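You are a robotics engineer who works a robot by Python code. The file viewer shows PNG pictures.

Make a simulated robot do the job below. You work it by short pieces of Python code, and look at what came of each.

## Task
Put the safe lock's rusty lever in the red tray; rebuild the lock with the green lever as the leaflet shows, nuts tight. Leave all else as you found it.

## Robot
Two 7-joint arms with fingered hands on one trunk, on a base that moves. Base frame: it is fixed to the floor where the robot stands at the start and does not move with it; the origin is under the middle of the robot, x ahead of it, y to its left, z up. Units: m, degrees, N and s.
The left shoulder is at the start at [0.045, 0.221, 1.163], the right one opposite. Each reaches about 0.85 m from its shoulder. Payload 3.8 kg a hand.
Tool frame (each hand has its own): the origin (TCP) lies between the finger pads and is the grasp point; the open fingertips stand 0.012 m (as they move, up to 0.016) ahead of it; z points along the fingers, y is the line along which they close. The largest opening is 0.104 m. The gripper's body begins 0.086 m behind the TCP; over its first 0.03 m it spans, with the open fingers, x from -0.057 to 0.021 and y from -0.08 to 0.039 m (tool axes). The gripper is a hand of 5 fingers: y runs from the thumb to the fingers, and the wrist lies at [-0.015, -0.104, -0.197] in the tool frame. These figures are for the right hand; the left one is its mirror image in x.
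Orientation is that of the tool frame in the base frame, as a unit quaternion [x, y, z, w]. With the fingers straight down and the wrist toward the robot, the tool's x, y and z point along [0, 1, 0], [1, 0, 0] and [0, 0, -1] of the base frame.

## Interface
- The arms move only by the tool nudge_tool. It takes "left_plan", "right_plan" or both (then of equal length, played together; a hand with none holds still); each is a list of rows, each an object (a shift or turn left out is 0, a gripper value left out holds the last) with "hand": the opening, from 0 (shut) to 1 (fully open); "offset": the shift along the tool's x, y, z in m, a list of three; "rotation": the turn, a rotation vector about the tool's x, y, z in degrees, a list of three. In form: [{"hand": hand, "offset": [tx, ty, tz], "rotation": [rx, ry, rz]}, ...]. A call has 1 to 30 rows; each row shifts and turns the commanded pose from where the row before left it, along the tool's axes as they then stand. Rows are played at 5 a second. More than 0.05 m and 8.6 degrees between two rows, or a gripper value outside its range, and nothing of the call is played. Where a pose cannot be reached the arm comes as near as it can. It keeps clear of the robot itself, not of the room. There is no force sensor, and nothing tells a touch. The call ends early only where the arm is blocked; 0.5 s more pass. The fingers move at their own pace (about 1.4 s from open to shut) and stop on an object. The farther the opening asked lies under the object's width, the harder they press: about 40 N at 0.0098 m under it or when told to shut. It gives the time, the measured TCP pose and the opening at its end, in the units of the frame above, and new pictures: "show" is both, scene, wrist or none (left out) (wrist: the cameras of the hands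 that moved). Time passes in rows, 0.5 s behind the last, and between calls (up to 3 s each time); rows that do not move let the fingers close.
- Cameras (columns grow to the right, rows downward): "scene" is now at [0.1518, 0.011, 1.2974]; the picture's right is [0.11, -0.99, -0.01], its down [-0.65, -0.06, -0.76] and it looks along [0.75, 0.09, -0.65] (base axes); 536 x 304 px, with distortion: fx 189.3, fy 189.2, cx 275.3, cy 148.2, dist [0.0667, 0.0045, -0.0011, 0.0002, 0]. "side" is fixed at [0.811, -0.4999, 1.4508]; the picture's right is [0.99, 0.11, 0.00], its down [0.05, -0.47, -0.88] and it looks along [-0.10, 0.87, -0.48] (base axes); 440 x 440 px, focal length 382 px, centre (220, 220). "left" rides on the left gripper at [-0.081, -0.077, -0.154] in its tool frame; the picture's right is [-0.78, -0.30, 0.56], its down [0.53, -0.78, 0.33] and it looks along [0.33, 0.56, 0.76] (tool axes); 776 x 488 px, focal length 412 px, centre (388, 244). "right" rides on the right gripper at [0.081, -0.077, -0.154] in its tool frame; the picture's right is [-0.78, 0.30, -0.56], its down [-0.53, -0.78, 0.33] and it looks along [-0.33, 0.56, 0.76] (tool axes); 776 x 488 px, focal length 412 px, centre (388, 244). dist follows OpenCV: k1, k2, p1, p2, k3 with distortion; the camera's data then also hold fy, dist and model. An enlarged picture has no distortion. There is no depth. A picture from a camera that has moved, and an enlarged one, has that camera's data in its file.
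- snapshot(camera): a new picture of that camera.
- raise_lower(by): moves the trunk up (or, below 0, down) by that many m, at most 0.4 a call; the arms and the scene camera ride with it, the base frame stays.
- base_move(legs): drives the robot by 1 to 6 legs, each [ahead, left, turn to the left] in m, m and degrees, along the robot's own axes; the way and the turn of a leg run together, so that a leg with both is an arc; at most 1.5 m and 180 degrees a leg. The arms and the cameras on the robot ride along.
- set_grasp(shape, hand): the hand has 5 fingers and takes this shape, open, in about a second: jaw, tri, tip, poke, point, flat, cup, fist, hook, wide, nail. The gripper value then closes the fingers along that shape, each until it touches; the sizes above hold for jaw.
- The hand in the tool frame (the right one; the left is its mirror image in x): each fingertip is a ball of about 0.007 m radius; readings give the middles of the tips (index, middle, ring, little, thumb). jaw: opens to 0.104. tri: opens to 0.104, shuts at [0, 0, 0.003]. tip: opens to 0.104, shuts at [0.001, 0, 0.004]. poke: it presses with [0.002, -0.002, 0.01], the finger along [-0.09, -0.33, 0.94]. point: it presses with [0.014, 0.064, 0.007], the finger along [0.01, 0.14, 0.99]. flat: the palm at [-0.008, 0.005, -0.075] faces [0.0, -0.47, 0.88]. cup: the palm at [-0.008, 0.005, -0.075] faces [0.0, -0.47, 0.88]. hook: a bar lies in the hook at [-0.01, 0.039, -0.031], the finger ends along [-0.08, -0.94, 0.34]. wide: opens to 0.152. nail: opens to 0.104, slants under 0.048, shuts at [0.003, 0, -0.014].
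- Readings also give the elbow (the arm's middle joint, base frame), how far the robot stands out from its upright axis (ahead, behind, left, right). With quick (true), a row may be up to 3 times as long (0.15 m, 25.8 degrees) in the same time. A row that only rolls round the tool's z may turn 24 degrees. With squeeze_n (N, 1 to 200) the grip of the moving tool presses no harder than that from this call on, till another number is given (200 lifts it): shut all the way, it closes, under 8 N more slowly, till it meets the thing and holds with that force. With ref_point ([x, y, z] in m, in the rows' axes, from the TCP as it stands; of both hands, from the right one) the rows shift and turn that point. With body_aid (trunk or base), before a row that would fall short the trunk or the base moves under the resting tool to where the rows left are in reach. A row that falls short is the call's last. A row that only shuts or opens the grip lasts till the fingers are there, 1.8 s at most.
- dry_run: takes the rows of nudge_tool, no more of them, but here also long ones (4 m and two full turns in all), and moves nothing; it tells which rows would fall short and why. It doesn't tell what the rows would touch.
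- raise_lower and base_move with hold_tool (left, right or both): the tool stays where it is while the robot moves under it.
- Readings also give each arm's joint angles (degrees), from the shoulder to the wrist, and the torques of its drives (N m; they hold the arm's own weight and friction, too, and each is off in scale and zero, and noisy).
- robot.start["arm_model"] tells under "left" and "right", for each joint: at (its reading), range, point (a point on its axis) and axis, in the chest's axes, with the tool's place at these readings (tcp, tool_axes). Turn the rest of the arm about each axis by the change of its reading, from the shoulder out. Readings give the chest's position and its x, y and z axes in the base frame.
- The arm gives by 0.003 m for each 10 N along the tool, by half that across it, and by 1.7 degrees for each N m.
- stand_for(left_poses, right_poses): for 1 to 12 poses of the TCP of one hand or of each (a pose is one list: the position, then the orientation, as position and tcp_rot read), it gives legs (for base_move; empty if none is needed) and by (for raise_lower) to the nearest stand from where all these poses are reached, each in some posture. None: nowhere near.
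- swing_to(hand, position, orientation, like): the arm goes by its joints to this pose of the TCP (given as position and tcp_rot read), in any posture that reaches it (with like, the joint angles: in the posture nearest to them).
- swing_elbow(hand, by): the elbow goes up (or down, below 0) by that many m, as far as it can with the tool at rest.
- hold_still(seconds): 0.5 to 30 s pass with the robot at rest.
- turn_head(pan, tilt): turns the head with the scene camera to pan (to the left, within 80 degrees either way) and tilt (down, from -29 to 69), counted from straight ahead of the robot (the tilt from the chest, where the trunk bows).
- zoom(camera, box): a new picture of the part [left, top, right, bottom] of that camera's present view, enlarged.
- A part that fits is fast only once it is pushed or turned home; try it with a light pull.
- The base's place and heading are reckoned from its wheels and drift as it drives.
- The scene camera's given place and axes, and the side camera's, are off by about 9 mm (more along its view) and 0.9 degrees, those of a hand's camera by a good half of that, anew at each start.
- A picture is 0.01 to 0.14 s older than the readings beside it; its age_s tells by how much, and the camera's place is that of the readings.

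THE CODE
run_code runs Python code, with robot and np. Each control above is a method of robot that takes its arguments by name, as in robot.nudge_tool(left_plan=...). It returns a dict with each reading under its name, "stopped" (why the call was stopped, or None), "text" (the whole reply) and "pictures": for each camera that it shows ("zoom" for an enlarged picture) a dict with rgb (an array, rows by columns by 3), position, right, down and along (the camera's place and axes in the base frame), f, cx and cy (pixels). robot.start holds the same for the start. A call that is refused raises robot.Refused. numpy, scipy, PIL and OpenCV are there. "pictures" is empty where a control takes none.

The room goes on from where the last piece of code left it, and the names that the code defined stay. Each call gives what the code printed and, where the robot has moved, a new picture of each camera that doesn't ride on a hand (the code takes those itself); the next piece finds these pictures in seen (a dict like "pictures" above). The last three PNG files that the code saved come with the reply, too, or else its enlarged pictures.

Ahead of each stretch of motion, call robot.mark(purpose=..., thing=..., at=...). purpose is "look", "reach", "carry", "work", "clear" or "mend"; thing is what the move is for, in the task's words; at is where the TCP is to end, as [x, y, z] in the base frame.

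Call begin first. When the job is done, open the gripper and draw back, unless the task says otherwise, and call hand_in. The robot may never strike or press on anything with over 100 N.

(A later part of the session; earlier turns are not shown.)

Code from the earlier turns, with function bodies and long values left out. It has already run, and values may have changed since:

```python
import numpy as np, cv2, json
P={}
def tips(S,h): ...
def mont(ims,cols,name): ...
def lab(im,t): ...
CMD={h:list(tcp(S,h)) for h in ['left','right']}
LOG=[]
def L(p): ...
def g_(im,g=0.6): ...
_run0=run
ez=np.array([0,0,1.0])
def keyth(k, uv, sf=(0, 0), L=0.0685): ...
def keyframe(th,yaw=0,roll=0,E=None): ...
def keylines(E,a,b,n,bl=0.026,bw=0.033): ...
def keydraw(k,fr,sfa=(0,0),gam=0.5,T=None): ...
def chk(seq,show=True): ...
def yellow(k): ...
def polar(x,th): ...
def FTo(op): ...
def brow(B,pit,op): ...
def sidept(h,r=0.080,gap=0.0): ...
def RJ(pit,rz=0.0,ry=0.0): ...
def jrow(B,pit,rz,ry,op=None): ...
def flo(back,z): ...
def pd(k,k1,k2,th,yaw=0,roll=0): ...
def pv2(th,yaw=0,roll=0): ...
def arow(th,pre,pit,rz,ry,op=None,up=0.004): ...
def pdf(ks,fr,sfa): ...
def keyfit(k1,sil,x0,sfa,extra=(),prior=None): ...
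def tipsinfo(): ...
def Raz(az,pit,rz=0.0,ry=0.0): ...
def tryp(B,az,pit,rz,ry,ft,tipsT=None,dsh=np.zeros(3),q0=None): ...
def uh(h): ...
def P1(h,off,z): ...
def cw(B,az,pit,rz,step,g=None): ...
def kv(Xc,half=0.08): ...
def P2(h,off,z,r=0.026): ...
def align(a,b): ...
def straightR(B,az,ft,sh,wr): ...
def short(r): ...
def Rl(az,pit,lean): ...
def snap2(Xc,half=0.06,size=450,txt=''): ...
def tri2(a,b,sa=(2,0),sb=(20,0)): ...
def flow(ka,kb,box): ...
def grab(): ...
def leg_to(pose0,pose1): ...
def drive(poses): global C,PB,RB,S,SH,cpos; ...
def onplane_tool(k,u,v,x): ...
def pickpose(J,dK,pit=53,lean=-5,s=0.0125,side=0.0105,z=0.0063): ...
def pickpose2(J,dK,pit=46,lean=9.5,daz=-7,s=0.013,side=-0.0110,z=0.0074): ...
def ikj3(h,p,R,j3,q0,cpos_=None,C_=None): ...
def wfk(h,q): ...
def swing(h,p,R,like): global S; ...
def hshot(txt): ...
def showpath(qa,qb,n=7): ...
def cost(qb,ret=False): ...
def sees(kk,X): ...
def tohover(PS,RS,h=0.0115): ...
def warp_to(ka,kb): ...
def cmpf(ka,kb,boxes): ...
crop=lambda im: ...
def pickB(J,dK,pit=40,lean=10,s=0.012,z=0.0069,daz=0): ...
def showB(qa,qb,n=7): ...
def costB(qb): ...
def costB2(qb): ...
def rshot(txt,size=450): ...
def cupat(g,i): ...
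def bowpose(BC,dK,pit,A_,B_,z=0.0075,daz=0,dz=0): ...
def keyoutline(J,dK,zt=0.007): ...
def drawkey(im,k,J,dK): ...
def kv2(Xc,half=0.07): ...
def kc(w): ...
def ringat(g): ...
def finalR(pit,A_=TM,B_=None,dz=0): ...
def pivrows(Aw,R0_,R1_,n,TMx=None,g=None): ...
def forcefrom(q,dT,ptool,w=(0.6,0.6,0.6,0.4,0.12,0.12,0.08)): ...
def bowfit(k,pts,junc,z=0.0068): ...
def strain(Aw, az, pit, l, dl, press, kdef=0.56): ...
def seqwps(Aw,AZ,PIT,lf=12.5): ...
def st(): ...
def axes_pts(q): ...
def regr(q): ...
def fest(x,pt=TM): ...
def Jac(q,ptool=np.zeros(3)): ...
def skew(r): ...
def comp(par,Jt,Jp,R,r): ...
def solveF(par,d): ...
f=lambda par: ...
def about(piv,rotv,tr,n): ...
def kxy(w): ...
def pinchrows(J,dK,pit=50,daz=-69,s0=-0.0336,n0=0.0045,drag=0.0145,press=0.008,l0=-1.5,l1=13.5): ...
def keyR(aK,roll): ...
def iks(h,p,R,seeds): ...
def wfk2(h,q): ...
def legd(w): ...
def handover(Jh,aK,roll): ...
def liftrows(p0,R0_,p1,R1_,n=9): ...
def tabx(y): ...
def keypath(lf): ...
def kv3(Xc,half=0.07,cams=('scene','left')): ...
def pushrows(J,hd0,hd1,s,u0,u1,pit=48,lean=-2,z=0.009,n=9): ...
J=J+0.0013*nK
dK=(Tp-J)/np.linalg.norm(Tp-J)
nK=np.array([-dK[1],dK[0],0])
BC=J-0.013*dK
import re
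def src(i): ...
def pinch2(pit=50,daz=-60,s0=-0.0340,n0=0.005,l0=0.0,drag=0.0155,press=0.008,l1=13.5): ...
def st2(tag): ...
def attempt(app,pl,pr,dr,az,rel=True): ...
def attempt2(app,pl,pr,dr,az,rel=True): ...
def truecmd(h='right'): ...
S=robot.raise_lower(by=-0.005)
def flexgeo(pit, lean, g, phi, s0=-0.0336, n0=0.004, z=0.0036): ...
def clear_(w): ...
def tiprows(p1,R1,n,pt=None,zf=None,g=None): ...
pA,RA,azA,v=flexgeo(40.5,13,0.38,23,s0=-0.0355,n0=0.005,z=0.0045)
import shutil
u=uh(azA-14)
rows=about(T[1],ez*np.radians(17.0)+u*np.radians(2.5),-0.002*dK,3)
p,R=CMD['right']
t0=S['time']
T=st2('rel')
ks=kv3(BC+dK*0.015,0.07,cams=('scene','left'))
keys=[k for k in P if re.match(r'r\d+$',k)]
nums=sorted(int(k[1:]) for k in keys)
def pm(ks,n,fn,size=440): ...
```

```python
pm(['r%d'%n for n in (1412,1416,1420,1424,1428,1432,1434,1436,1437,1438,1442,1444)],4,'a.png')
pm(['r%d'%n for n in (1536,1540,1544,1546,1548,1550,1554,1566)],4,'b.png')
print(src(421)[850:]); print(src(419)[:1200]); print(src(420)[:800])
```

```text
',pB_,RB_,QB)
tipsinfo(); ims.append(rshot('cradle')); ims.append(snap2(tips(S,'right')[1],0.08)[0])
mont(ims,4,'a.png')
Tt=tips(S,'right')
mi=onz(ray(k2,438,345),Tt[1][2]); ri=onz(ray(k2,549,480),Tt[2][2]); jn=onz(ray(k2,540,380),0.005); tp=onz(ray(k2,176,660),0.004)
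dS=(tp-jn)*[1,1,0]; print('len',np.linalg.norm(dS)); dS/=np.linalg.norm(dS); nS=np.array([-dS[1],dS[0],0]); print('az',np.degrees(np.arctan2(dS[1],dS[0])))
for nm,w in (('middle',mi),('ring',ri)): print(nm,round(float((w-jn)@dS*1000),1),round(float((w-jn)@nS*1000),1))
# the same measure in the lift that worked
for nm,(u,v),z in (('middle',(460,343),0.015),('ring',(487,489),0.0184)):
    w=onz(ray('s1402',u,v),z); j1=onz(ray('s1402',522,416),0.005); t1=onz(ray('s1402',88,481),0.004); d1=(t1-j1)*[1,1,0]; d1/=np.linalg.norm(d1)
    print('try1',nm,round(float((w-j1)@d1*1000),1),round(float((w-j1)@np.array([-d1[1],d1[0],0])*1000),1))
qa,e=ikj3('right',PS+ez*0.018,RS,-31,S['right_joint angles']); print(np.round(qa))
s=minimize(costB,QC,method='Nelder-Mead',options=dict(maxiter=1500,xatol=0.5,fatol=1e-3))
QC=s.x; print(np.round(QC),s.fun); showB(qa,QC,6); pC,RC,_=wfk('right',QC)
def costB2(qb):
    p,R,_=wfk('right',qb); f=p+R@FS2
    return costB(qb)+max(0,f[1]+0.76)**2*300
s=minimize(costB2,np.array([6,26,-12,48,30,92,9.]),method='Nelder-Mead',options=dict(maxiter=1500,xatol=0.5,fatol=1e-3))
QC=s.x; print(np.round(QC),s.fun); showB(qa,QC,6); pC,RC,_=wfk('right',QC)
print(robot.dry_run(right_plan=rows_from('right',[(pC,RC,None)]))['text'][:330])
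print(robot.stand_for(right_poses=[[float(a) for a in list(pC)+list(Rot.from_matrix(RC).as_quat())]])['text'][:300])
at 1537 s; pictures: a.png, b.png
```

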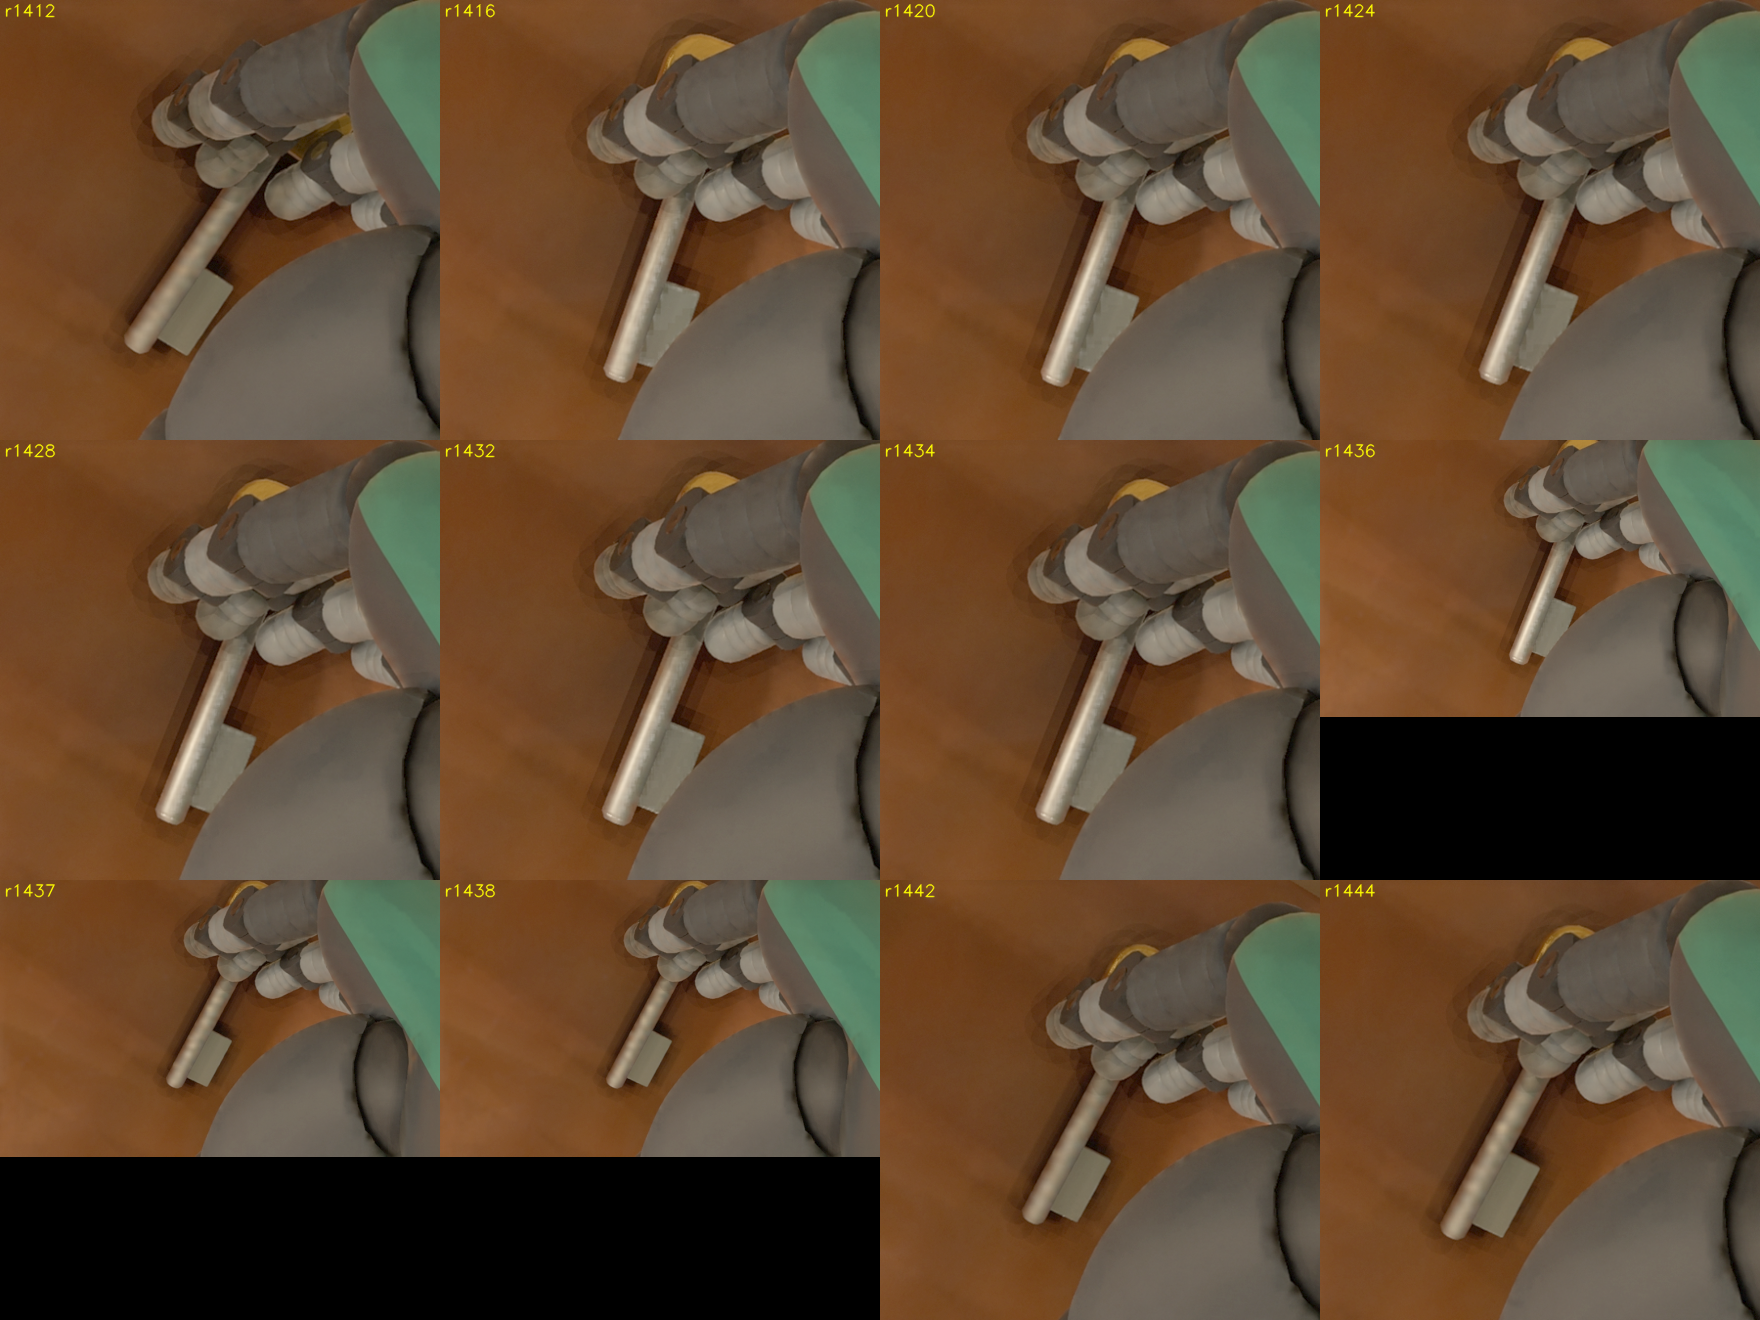

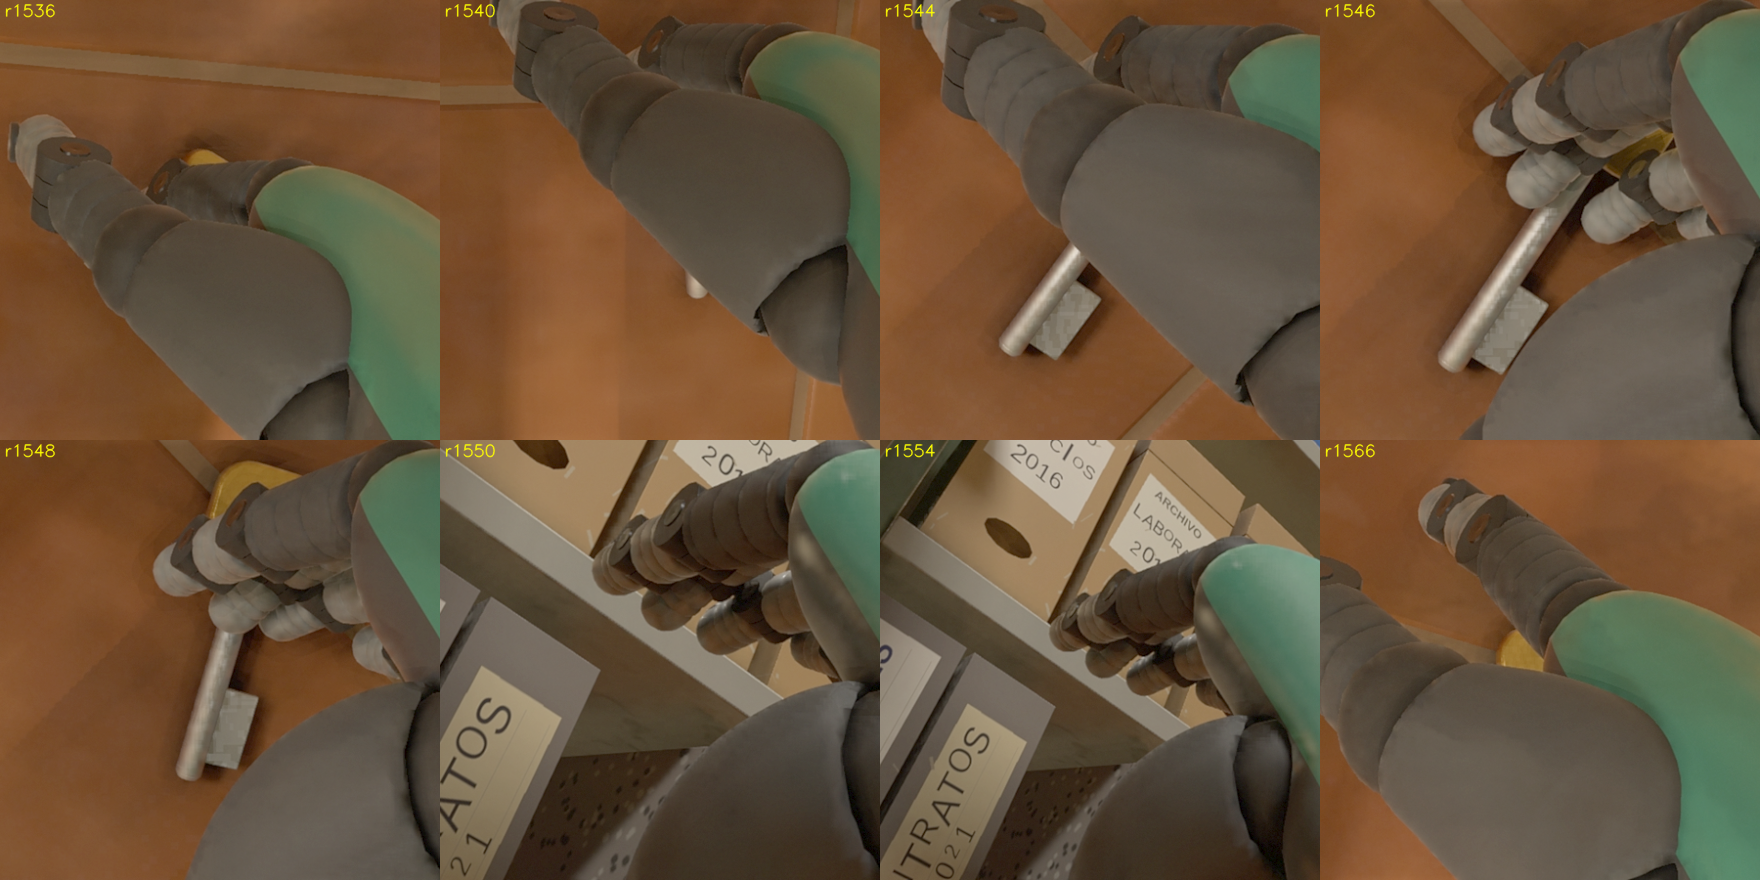

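```python
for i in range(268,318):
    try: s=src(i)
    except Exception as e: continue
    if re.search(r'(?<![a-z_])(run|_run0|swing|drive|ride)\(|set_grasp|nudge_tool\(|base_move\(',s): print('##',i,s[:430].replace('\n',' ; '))
pm(['r%d'%n for n in (1222,1228,1234,1240,1246,1252,1284,1290,1296,1336,1342,1348,1354,1360,1366,1374)],4,'a.png')
```

```text
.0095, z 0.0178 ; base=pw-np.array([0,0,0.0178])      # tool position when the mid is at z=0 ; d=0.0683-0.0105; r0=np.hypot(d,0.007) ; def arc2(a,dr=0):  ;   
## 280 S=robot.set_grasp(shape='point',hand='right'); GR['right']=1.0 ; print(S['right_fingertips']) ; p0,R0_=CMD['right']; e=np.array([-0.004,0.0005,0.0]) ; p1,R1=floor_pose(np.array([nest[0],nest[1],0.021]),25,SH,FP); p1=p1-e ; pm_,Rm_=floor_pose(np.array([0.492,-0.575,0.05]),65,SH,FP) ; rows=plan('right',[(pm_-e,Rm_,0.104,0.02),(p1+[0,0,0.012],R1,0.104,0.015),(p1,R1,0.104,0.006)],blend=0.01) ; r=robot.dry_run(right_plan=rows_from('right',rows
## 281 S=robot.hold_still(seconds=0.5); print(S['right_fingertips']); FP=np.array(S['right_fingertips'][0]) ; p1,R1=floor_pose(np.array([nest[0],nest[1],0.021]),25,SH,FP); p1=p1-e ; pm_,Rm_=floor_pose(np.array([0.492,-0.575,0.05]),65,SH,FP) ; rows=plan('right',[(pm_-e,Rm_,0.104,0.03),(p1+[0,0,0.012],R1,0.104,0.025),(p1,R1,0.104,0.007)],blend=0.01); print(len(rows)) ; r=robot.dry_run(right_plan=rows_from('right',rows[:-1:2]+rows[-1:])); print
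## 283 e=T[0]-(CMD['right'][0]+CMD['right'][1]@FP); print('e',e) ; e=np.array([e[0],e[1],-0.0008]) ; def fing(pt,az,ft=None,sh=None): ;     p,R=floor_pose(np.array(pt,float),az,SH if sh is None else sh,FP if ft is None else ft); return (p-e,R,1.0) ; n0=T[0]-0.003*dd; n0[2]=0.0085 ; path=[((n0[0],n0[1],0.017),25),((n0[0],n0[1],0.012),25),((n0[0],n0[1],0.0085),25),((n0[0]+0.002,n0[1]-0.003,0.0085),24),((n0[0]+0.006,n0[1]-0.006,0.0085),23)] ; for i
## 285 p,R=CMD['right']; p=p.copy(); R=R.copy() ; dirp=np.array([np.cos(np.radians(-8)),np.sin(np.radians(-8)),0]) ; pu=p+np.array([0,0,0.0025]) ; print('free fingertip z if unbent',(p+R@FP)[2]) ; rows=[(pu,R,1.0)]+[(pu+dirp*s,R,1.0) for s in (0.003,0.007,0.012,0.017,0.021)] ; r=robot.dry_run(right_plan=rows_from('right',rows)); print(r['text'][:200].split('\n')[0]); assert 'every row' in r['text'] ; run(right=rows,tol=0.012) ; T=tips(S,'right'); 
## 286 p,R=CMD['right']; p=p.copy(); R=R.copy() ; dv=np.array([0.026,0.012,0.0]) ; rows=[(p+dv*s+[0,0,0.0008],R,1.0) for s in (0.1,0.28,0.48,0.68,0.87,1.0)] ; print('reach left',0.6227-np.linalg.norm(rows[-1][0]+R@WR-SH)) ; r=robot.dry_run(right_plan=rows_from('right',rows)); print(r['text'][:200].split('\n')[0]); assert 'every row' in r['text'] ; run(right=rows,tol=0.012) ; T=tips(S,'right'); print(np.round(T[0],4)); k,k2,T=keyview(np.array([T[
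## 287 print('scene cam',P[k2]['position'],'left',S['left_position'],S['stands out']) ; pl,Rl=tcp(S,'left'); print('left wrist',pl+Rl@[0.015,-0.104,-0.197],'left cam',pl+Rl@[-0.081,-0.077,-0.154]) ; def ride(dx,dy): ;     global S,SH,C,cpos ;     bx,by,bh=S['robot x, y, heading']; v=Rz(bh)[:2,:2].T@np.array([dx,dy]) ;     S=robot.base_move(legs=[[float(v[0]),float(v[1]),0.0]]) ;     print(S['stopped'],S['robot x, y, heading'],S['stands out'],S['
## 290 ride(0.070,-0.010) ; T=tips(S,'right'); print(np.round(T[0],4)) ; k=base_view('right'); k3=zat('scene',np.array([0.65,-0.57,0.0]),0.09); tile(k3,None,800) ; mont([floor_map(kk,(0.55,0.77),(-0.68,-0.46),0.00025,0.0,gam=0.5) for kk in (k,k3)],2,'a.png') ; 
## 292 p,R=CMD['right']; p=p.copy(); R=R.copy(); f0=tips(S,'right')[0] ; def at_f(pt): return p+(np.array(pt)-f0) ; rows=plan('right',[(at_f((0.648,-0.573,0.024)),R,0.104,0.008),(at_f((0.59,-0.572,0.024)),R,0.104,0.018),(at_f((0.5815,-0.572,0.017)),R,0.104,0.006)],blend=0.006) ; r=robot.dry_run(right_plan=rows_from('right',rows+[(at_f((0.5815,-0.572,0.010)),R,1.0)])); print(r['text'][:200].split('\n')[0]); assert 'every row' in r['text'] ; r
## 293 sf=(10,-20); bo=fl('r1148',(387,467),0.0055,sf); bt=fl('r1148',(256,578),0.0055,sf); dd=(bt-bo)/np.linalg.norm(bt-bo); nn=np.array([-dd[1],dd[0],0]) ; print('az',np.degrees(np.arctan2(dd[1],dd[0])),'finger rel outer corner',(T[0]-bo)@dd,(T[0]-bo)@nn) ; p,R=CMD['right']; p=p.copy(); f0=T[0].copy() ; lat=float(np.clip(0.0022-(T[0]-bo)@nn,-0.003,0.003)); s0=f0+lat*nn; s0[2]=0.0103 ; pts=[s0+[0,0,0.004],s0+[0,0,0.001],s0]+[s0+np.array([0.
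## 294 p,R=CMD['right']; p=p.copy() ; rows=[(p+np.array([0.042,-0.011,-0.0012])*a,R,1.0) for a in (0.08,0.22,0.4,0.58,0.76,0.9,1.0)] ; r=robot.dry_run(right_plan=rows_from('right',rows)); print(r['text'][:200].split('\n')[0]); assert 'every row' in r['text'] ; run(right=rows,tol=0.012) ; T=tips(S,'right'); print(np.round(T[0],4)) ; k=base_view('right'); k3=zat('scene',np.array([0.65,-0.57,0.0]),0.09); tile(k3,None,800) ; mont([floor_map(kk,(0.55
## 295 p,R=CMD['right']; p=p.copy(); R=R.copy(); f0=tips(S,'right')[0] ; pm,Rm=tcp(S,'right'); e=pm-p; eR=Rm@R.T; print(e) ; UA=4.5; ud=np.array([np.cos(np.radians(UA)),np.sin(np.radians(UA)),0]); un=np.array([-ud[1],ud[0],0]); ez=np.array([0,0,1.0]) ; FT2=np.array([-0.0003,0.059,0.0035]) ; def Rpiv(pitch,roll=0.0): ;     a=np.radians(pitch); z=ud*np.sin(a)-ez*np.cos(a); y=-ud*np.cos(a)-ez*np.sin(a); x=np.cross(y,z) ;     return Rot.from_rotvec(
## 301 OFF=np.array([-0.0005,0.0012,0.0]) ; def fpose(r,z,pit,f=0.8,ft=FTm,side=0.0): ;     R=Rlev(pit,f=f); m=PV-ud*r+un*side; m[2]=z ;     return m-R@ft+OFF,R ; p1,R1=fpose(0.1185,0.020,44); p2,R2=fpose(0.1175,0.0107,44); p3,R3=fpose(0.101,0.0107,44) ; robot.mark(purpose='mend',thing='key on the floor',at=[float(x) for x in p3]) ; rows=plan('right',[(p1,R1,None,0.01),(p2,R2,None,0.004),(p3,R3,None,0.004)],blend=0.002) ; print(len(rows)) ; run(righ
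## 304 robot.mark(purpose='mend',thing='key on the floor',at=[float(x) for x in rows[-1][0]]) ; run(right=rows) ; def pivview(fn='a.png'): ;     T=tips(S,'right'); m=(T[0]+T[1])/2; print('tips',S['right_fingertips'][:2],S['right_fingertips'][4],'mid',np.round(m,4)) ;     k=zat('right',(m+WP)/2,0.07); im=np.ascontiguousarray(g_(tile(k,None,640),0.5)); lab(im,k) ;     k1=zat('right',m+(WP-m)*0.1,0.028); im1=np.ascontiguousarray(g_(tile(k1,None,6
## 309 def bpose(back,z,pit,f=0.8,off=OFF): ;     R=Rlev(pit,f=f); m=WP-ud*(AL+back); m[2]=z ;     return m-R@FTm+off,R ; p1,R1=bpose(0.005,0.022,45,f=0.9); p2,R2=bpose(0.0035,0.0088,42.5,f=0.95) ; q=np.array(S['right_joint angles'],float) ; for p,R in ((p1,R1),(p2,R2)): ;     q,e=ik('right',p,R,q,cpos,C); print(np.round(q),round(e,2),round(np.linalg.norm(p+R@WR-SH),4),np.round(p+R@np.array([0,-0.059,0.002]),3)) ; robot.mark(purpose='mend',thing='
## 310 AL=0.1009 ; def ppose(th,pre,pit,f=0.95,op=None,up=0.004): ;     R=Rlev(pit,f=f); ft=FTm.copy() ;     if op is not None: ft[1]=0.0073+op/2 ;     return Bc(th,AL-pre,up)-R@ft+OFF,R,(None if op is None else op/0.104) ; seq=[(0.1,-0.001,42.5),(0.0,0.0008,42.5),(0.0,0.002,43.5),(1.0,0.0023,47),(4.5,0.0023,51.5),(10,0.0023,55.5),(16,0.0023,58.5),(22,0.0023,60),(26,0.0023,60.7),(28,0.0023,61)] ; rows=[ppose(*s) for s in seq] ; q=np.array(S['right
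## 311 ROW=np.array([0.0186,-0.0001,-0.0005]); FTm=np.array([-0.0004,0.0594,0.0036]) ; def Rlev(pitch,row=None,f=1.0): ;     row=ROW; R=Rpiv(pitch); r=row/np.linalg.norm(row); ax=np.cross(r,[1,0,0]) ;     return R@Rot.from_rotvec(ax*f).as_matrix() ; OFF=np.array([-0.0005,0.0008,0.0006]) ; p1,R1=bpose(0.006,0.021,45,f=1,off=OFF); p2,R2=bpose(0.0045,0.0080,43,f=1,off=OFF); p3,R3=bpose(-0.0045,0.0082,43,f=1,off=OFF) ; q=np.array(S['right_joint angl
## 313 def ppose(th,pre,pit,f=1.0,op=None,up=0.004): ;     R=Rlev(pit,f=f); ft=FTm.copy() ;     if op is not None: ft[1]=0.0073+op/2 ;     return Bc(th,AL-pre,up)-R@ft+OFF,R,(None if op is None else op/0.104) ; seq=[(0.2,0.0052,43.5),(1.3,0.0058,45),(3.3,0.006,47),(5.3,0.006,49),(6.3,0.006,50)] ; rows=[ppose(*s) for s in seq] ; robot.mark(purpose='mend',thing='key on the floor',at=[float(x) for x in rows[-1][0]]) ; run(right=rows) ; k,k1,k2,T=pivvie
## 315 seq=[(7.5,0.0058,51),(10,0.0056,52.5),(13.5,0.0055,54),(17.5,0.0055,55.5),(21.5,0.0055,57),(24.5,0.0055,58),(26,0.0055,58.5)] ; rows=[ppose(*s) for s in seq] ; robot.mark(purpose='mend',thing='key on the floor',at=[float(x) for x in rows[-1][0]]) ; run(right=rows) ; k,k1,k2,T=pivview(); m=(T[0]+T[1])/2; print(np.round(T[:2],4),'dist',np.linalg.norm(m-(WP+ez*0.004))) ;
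at 1537 s; pictures: a.png
```

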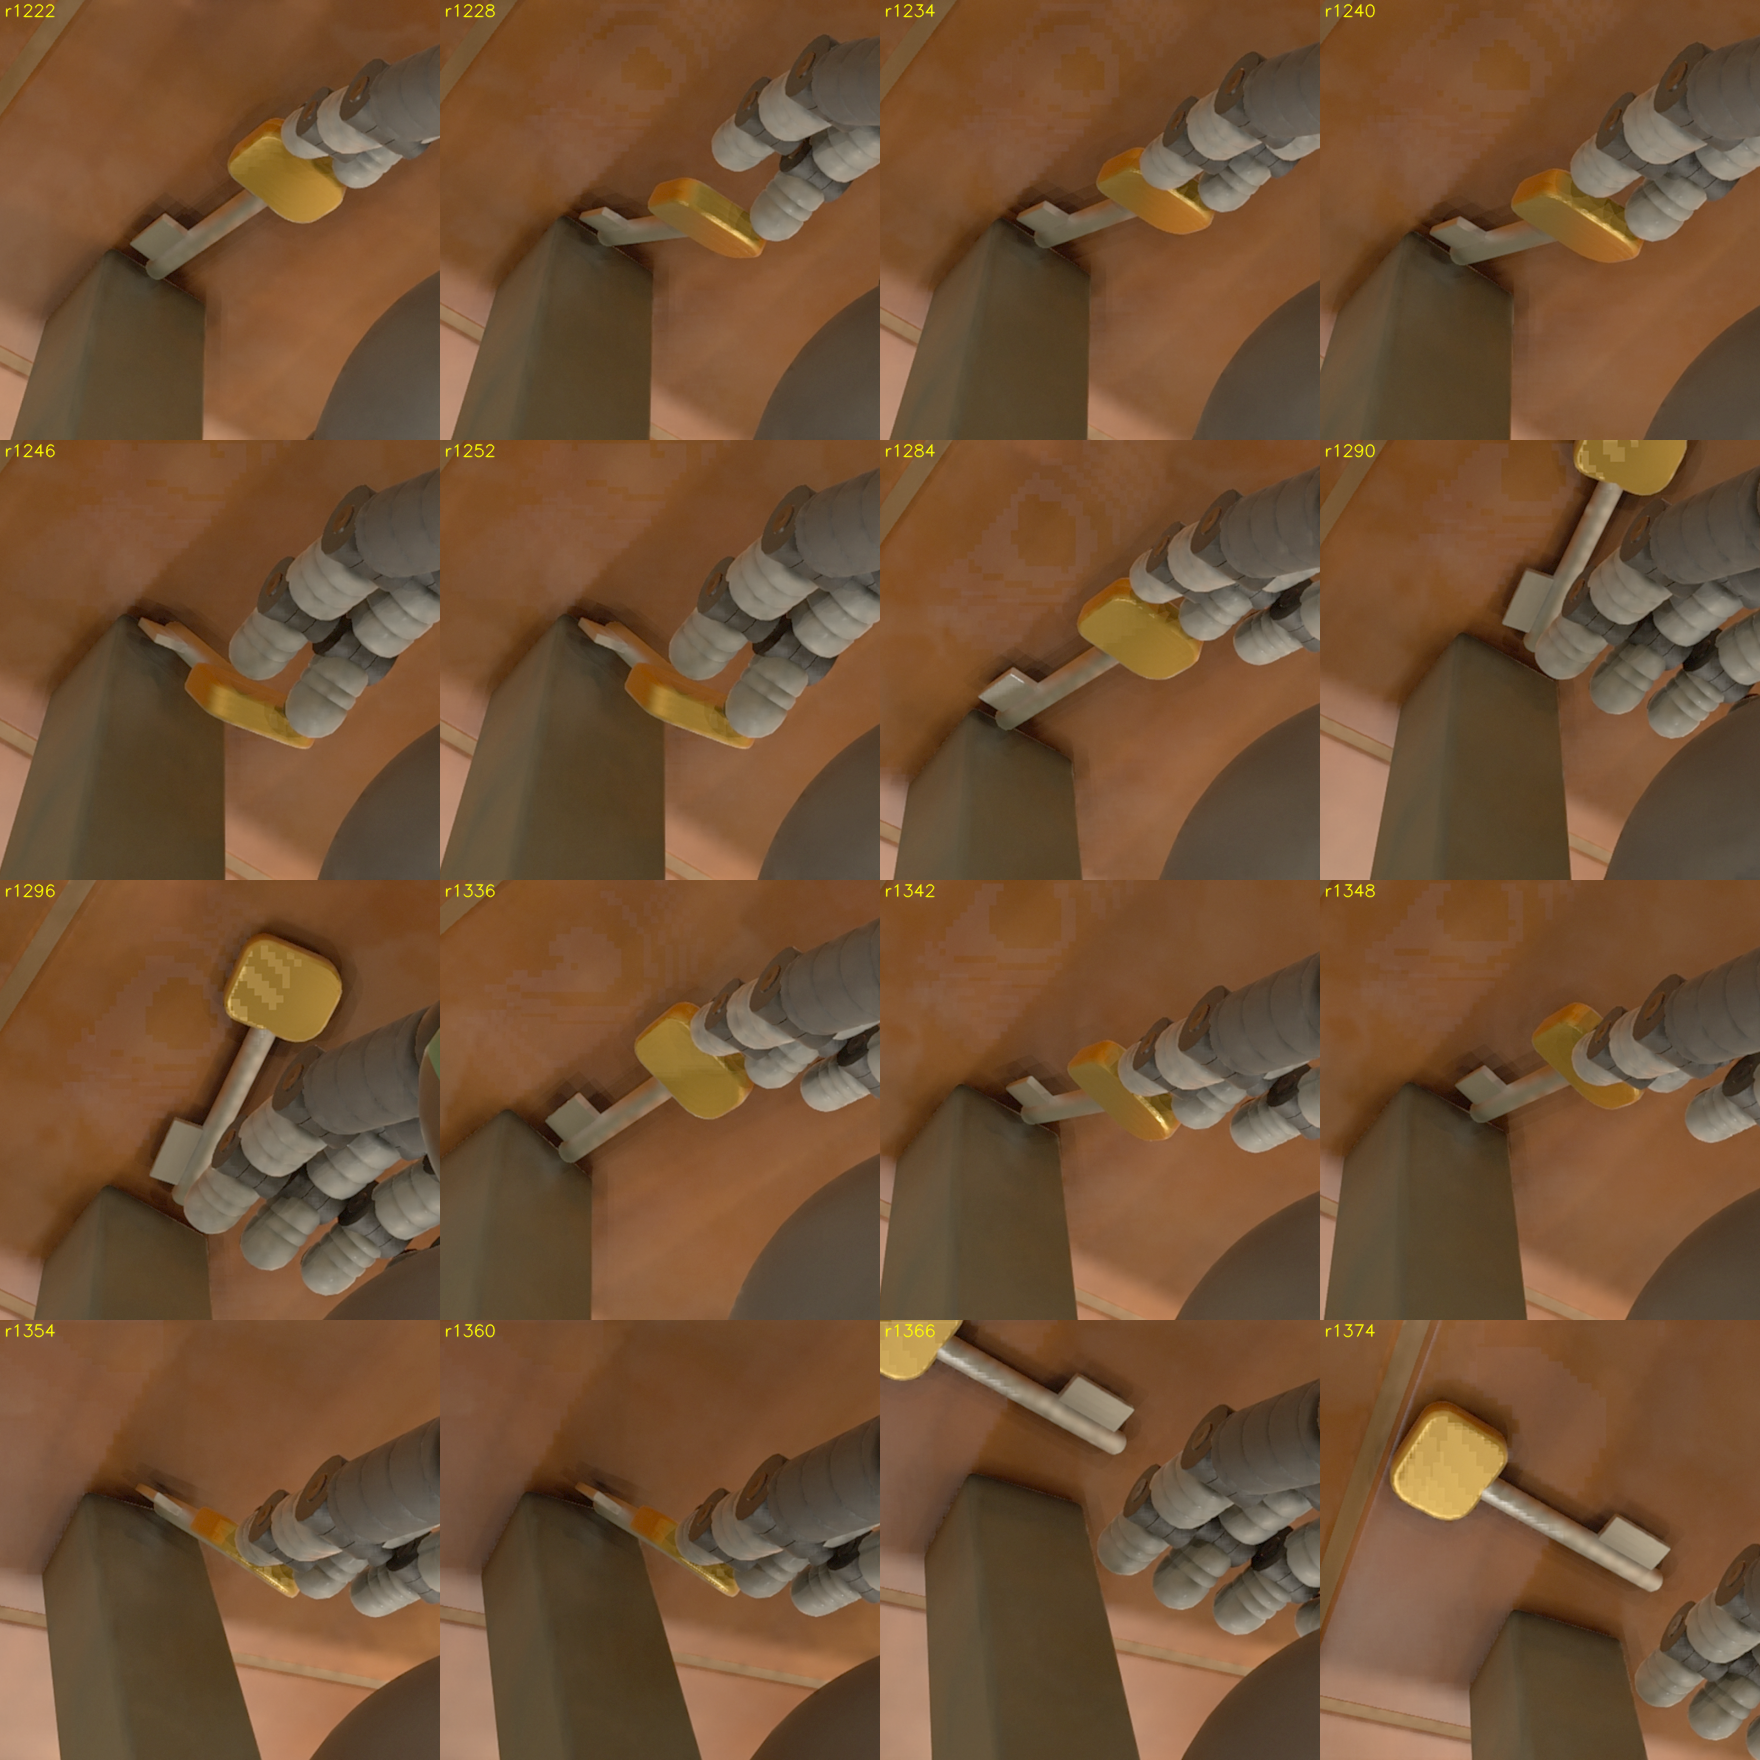

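```python
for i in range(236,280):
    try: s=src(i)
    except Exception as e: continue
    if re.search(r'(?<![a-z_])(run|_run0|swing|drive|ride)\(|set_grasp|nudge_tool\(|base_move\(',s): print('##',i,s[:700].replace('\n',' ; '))
print([n for n in nums if 1040<n<1150])
```

```text
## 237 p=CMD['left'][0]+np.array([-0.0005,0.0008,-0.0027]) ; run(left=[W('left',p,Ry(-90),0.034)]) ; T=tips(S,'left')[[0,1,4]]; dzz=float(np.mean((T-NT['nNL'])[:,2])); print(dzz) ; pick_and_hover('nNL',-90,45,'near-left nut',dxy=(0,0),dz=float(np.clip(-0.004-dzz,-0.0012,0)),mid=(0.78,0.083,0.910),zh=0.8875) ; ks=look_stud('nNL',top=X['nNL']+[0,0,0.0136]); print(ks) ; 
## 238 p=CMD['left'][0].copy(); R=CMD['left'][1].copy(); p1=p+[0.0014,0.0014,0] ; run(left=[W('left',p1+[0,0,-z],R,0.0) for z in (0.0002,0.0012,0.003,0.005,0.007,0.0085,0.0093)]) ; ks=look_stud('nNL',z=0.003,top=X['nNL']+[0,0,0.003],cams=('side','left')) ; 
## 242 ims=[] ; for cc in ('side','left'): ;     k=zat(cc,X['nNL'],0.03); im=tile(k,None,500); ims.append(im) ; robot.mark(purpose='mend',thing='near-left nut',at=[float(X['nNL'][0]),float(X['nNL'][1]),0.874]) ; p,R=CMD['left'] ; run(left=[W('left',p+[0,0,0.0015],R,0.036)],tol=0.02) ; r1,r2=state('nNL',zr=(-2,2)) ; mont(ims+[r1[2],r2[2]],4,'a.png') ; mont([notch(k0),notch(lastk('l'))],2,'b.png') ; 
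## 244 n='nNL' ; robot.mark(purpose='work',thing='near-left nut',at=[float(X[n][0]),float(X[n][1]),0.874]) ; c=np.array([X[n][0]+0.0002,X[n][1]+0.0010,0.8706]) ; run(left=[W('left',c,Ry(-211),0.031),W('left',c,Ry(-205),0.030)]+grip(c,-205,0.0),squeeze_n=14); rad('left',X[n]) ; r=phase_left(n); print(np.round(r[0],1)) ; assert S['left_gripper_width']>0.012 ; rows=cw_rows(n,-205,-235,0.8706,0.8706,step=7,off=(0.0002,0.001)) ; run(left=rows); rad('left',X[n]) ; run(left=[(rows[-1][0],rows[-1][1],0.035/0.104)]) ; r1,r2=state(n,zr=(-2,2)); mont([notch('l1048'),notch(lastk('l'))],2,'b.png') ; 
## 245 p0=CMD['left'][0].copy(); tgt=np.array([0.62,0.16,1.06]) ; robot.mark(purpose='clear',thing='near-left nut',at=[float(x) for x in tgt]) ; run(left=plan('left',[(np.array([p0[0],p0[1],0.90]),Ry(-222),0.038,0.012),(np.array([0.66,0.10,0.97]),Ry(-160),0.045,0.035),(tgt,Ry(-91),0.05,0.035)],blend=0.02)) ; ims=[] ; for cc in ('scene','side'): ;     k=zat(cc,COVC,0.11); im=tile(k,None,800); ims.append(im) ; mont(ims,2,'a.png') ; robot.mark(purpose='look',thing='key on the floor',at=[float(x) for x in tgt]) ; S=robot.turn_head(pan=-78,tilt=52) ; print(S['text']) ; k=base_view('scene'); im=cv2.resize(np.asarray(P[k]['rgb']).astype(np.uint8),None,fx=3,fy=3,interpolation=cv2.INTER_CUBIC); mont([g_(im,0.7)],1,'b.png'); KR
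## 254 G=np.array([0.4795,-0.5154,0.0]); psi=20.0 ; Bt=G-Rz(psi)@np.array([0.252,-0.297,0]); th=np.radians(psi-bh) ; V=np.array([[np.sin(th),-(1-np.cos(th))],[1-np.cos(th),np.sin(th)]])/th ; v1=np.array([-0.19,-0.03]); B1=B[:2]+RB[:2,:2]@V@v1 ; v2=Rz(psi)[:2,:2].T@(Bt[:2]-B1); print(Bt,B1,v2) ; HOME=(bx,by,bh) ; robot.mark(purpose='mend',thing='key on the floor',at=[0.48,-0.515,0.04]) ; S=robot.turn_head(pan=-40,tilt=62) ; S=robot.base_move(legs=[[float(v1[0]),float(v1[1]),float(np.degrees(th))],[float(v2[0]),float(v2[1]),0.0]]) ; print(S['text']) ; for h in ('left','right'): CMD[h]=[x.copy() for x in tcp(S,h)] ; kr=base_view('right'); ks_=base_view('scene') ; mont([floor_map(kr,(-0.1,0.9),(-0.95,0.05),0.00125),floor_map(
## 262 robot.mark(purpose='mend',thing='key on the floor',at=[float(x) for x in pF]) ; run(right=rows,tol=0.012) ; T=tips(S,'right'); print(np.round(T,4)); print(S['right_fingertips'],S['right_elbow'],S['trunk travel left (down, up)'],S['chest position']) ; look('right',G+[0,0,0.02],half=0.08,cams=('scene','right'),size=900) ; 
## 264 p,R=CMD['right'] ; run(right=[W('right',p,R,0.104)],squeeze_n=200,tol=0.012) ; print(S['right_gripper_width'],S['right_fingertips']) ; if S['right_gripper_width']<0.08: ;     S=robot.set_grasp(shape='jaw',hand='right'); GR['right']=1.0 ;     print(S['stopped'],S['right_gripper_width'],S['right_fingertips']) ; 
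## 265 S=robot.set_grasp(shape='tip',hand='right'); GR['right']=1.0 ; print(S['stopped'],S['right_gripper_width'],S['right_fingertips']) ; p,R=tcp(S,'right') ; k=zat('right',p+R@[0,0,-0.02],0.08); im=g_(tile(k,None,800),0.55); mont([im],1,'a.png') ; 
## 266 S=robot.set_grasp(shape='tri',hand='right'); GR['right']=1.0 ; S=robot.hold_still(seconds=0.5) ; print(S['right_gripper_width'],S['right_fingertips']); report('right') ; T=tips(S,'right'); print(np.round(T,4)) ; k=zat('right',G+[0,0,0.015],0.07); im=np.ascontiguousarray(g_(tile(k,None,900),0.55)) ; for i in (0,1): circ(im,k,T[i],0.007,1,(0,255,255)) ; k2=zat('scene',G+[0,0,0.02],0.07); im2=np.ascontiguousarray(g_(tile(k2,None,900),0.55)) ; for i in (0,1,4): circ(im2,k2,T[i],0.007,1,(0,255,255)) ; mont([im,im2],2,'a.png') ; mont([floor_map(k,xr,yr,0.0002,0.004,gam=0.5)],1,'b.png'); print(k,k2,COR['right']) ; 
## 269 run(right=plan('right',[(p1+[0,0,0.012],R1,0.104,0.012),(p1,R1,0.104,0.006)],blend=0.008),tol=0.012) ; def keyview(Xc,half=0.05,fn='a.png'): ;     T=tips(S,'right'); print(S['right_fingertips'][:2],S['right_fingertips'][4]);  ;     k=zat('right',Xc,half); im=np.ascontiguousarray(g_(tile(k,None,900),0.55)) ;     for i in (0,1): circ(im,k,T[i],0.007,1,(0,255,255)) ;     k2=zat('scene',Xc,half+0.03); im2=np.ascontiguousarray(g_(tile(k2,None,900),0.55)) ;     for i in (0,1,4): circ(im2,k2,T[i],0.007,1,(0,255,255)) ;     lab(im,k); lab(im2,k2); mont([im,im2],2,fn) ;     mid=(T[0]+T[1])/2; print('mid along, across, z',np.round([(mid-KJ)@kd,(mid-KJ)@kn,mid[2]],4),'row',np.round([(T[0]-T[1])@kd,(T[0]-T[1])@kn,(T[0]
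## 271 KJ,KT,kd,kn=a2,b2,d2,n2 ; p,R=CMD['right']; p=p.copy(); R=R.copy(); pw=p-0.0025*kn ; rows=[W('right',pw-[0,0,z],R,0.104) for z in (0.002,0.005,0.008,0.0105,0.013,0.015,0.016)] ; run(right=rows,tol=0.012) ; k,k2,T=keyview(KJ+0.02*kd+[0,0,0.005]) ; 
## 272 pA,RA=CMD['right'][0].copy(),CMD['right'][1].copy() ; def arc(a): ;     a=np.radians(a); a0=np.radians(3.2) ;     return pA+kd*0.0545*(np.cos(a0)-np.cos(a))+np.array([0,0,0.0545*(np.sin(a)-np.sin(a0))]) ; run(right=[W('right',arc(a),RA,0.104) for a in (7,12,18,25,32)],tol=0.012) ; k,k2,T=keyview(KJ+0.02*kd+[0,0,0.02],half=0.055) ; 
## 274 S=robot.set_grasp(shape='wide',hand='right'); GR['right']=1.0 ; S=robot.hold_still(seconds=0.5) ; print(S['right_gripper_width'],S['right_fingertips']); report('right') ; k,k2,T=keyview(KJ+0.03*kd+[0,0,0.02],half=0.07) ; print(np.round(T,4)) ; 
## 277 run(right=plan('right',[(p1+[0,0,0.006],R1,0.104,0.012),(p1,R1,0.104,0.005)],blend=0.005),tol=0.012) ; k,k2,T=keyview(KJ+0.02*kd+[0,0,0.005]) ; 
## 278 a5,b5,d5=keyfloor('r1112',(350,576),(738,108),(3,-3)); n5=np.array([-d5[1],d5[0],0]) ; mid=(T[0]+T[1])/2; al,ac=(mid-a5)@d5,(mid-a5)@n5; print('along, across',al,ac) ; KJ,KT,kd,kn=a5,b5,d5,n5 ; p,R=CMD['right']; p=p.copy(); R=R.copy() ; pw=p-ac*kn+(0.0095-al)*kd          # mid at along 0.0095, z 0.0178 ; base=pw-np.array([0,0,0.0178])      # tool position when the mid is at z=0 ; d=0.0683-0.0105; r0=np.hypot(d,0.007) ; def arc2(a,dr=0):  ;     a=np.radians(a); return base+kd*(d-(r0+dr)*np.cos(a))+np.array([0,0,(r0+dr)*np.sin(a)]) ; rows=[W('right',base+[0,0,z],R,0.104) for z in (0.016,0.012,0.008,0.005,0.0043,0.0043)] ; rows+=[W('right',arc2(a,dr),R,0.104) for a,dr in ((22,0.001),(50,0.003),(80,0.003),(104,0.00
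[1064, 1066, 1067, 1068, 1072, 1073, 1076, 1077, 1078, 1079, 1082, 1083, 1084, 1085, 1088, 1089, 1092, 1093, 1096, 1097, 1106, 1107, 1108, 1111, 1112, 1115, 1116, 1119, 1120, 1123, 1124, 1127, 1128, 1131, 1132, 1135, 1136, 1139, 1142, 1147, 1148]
at 1537 s; pictures: none, as the robot has not moved
```

```python
pm(['r%d'%n for n in (1089,1093,1097,1112,1116,1120)],3,'a.png',590)
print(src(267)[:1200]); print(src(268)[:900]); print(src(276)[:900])
for i,x in enumerate(LOG):
    if x[0]=='right' and x[1][2]<0.08 and i<326:
        R=x[2]; print(i,np.round(x[1],3),'pit',round(np.degrees(np.arctan2(-R[2,1],-R[2,2]))),'ln',round(np.degrees(np.arcsin(R[2,0]))),'az',round(np.degrees(np.arctan2(R[1,0],R[0,0]))+90),np.round(x[3],1),np.round(x[4],1),x[5],'q4',x[6][3],fest(x)[1]) if i>295 or i<262 else None
```

```text
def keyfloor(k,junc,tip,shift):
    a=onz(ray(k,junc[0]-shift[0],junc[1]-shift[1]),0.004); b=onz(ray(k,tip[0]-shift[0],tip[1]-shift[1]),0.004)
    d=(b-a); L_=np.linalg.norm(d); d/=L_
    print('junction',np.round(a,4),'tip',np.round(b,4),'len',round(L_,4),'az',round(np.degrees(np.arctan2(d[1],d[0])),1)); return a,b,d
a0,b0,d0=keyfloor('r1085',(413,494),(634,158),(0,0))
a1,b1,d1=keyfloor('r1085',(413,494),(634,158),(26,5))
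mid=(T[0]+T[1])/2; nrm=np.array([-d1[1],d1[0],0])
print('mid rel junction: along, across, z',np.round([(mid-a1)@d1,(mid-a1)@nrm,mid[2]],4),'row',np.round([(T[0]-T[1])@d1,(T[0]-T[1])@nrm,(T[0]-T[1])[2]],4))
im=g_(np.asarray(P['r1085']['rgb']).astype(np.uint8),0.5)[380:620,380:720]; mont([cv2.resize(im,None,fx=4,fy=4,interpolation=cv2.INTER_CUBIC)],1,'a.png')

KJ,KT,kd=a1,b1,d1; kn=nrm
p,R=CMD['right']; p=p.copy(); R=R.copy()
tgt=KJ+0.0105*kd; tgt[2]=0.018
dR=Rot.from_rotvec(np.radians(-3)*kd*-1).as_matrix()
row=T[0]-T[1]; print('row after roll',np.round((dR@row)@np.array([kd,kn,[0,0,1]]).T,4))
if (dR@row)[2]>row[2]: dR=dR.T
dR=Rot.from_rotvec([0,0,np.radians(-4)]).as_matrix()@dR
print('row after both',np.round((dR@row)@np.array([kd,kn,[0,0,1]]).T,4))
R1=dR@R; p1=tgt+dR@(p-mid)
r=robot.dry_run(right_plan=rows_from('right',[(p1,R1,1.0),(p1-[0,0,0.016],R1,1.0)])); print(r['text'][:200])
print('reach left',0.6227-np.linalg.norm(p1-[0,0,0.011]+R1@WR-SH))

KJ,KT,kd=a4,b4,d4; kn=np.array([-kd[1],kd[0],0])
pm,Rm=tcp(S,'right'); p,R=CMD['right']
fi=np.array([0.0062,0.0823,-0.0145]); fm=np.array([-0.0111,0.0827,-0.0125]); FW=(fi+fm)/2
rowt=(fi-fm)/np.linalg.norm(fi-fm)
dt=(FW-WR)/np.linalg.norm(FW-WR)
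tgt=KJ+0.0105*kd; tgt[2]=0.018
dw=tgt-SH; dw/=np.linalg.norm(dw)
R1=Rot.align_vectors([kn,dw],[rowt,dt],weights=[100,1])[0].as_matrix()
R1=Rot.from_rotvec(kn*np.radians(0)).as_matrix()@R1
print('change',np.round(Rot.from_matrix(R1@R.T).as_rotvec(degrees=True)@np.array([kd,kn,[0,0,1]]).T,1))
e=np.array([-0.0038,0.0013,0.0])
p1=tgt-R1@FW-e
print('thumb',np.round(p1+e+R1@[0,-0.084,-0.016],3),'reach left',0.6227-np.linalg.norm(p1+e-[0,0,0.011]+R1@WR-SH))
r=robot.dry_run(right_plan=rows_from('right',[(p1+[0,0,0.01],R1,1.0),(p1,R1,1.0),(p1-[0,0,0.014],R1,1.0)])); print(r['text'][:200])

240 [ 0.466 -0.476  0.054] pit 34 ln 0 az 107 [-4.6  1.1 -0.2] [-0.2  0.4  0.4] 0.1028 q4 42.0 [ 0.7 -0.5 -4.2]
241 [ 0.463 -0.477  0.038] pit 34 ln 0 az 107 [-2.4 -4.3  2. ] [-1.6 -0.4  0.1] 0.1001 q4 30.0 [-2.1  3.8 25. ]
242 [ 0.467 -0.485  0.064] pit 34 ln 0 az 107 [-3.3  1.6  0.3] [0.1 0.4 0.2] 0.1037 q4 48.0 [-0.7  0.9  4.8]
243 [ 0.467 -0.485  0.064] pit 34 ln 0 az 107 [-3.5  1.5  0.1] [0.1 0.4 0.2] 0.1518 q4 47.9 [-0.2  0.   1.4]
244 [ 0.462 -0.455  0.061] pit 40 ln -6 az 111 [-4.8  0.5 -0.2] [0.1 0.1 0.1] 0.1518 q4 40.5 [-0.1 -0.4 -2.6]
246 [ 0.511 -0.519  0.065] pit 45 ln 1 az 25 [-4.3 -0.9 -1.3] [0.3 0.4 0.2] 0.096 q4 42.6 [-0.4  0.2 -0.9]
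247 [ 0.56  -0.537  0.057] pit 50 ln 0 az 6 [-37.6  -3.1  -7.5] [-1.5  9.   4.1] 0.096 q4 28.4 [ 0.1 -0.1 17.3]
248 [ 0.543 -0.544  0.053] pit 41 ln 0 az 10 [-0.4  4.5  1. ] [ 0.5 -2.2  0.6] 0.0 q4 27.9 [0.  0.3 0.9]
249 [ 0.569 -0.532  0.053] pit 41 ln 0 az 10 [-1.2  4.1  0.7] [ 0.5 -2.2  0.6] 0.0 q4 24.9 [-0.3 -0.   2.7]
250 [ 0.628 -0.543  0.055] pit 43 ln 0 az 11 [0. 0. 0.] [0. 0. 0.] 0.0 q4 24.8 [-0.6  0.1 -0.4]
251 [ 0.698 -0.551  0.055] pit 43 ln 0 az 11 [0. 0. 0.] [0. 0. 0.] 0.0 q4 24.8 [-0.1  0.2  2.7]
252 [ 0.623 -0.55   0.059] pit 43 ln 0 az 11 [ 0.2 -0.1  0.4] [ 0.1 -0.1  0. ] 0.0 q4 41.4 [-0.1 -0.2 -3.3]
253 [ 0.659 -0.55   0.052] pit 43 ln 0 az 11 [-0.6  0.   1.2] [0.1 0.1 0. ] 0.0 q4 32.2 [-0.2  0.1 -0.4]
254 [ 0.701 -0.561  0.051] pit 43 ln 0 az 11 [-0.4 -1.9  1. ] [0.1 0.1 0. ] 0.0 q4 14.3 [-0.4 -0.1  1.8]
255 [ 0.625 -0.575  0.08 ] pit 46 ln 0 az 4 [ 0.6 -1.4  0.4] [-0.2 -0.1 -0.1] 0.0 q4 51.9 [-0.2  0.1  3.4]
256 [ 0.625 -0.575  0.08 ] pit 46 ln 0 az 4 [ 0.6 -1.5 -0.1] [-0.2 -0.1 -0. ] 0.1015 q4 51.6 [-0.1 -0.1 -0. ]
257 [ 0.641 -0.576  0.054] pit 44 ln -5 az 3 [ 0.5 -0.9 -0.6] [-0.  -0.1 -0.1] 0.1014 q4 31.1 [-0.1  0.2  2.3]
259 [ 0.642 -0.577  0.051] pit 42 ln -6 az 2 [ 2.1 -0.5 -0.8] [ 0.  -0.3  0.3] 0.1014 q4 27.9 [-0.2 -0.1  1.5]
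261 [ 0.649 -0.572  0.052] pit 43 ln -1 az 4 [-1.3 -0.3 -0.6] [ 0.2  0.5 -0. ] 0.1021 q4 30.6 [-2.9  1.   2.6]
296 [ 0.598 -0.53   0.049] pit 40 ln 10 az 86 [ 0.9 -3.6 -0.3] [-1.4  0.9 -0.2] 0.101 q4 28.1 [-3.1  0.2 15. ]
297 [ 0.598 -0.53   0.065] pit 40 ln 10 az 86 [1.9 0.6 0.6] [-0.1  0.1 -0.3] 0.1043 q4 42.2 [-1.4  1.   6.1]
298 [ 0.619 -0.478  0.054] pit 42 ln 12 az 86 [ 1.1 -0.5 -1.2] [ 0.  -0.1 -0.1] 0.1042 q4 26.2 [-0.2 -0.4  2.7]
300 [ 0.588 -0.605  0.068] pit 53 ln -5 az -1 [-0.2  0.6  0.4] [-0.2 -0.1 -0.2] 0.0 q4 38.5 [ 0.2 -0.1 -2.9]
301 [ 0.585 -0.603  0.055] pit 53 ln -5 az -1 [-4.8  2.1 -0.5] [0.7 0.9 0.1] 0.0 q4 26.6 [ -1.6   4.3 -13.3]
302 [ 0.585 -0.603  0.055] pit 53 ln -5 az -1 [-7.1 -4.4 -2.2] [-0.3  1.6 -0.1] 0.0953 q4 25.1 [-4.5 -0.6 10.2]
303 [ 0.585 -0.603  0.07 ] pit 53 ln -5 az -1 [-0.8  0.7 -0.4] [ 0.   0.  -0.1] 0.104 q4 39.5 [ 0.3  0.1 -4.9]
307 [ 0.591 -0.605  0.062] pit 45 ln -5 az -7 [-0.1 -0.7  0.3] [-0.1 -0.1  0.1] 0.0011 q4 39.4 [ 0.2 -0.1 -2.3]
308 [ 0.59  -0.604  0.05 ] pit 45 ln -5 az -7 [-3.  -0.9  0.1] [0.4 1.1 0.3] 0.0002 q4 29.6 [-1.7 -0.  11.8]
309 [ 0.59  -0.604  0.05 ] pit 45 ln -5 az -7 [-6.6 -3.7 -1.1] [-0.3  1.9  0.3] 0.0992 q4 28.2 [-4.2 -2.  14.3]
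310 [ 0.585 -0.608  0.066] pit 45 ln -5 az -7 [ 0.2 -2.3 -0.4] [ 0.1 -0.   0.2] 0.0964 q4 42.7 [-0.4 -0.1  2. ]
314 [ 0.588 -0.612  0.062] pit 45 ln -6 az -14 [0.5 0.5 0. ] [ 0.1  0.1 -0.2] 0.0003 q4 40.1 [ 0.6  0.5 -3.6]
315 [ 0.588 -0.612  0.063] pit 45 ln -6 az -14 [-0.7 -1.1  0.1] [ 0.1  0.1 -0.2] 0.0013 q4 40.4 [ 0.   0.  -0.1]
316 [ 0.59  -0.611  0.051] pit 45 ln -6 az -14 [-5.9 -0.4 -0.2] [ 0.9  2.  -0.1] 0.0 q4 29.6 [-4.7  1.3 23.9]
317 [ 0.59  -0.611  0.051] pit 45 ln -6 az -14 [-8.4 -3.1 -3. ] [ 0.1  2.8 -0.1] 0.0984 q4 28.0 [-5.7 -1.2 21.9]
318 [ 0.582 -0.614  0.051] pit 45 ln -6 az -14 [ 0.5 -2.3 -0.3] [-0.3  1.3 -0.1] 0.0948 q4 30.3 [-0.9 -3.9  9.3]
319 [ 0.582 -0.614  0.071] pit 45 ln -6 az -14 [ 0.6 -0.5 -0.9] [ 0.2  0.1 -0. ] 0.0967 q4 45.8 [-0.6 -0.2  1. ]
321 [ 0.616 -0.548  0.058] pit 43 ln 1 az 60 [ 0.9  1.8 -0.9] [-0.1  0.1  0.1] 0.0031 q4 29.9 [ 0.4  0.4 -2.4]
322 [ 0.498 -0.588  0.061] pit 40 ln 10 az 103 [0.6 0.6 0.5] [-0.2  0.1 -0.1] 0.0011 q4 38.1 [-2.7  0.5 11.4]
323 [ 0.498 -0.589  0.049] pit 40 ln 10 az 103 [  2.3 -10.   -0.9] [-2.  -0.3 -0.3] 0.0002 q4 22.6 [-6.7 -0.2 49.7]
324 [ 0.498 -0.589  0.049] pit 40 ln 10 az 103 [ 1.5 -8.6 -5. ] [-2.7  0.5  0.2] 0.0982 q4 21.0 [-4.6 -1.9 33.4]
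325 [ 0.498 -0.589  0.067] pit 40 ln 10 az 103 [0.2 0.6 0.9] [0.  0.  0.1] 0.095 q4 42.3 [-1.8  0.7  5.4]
at 1537 s; pictures: a.png
```

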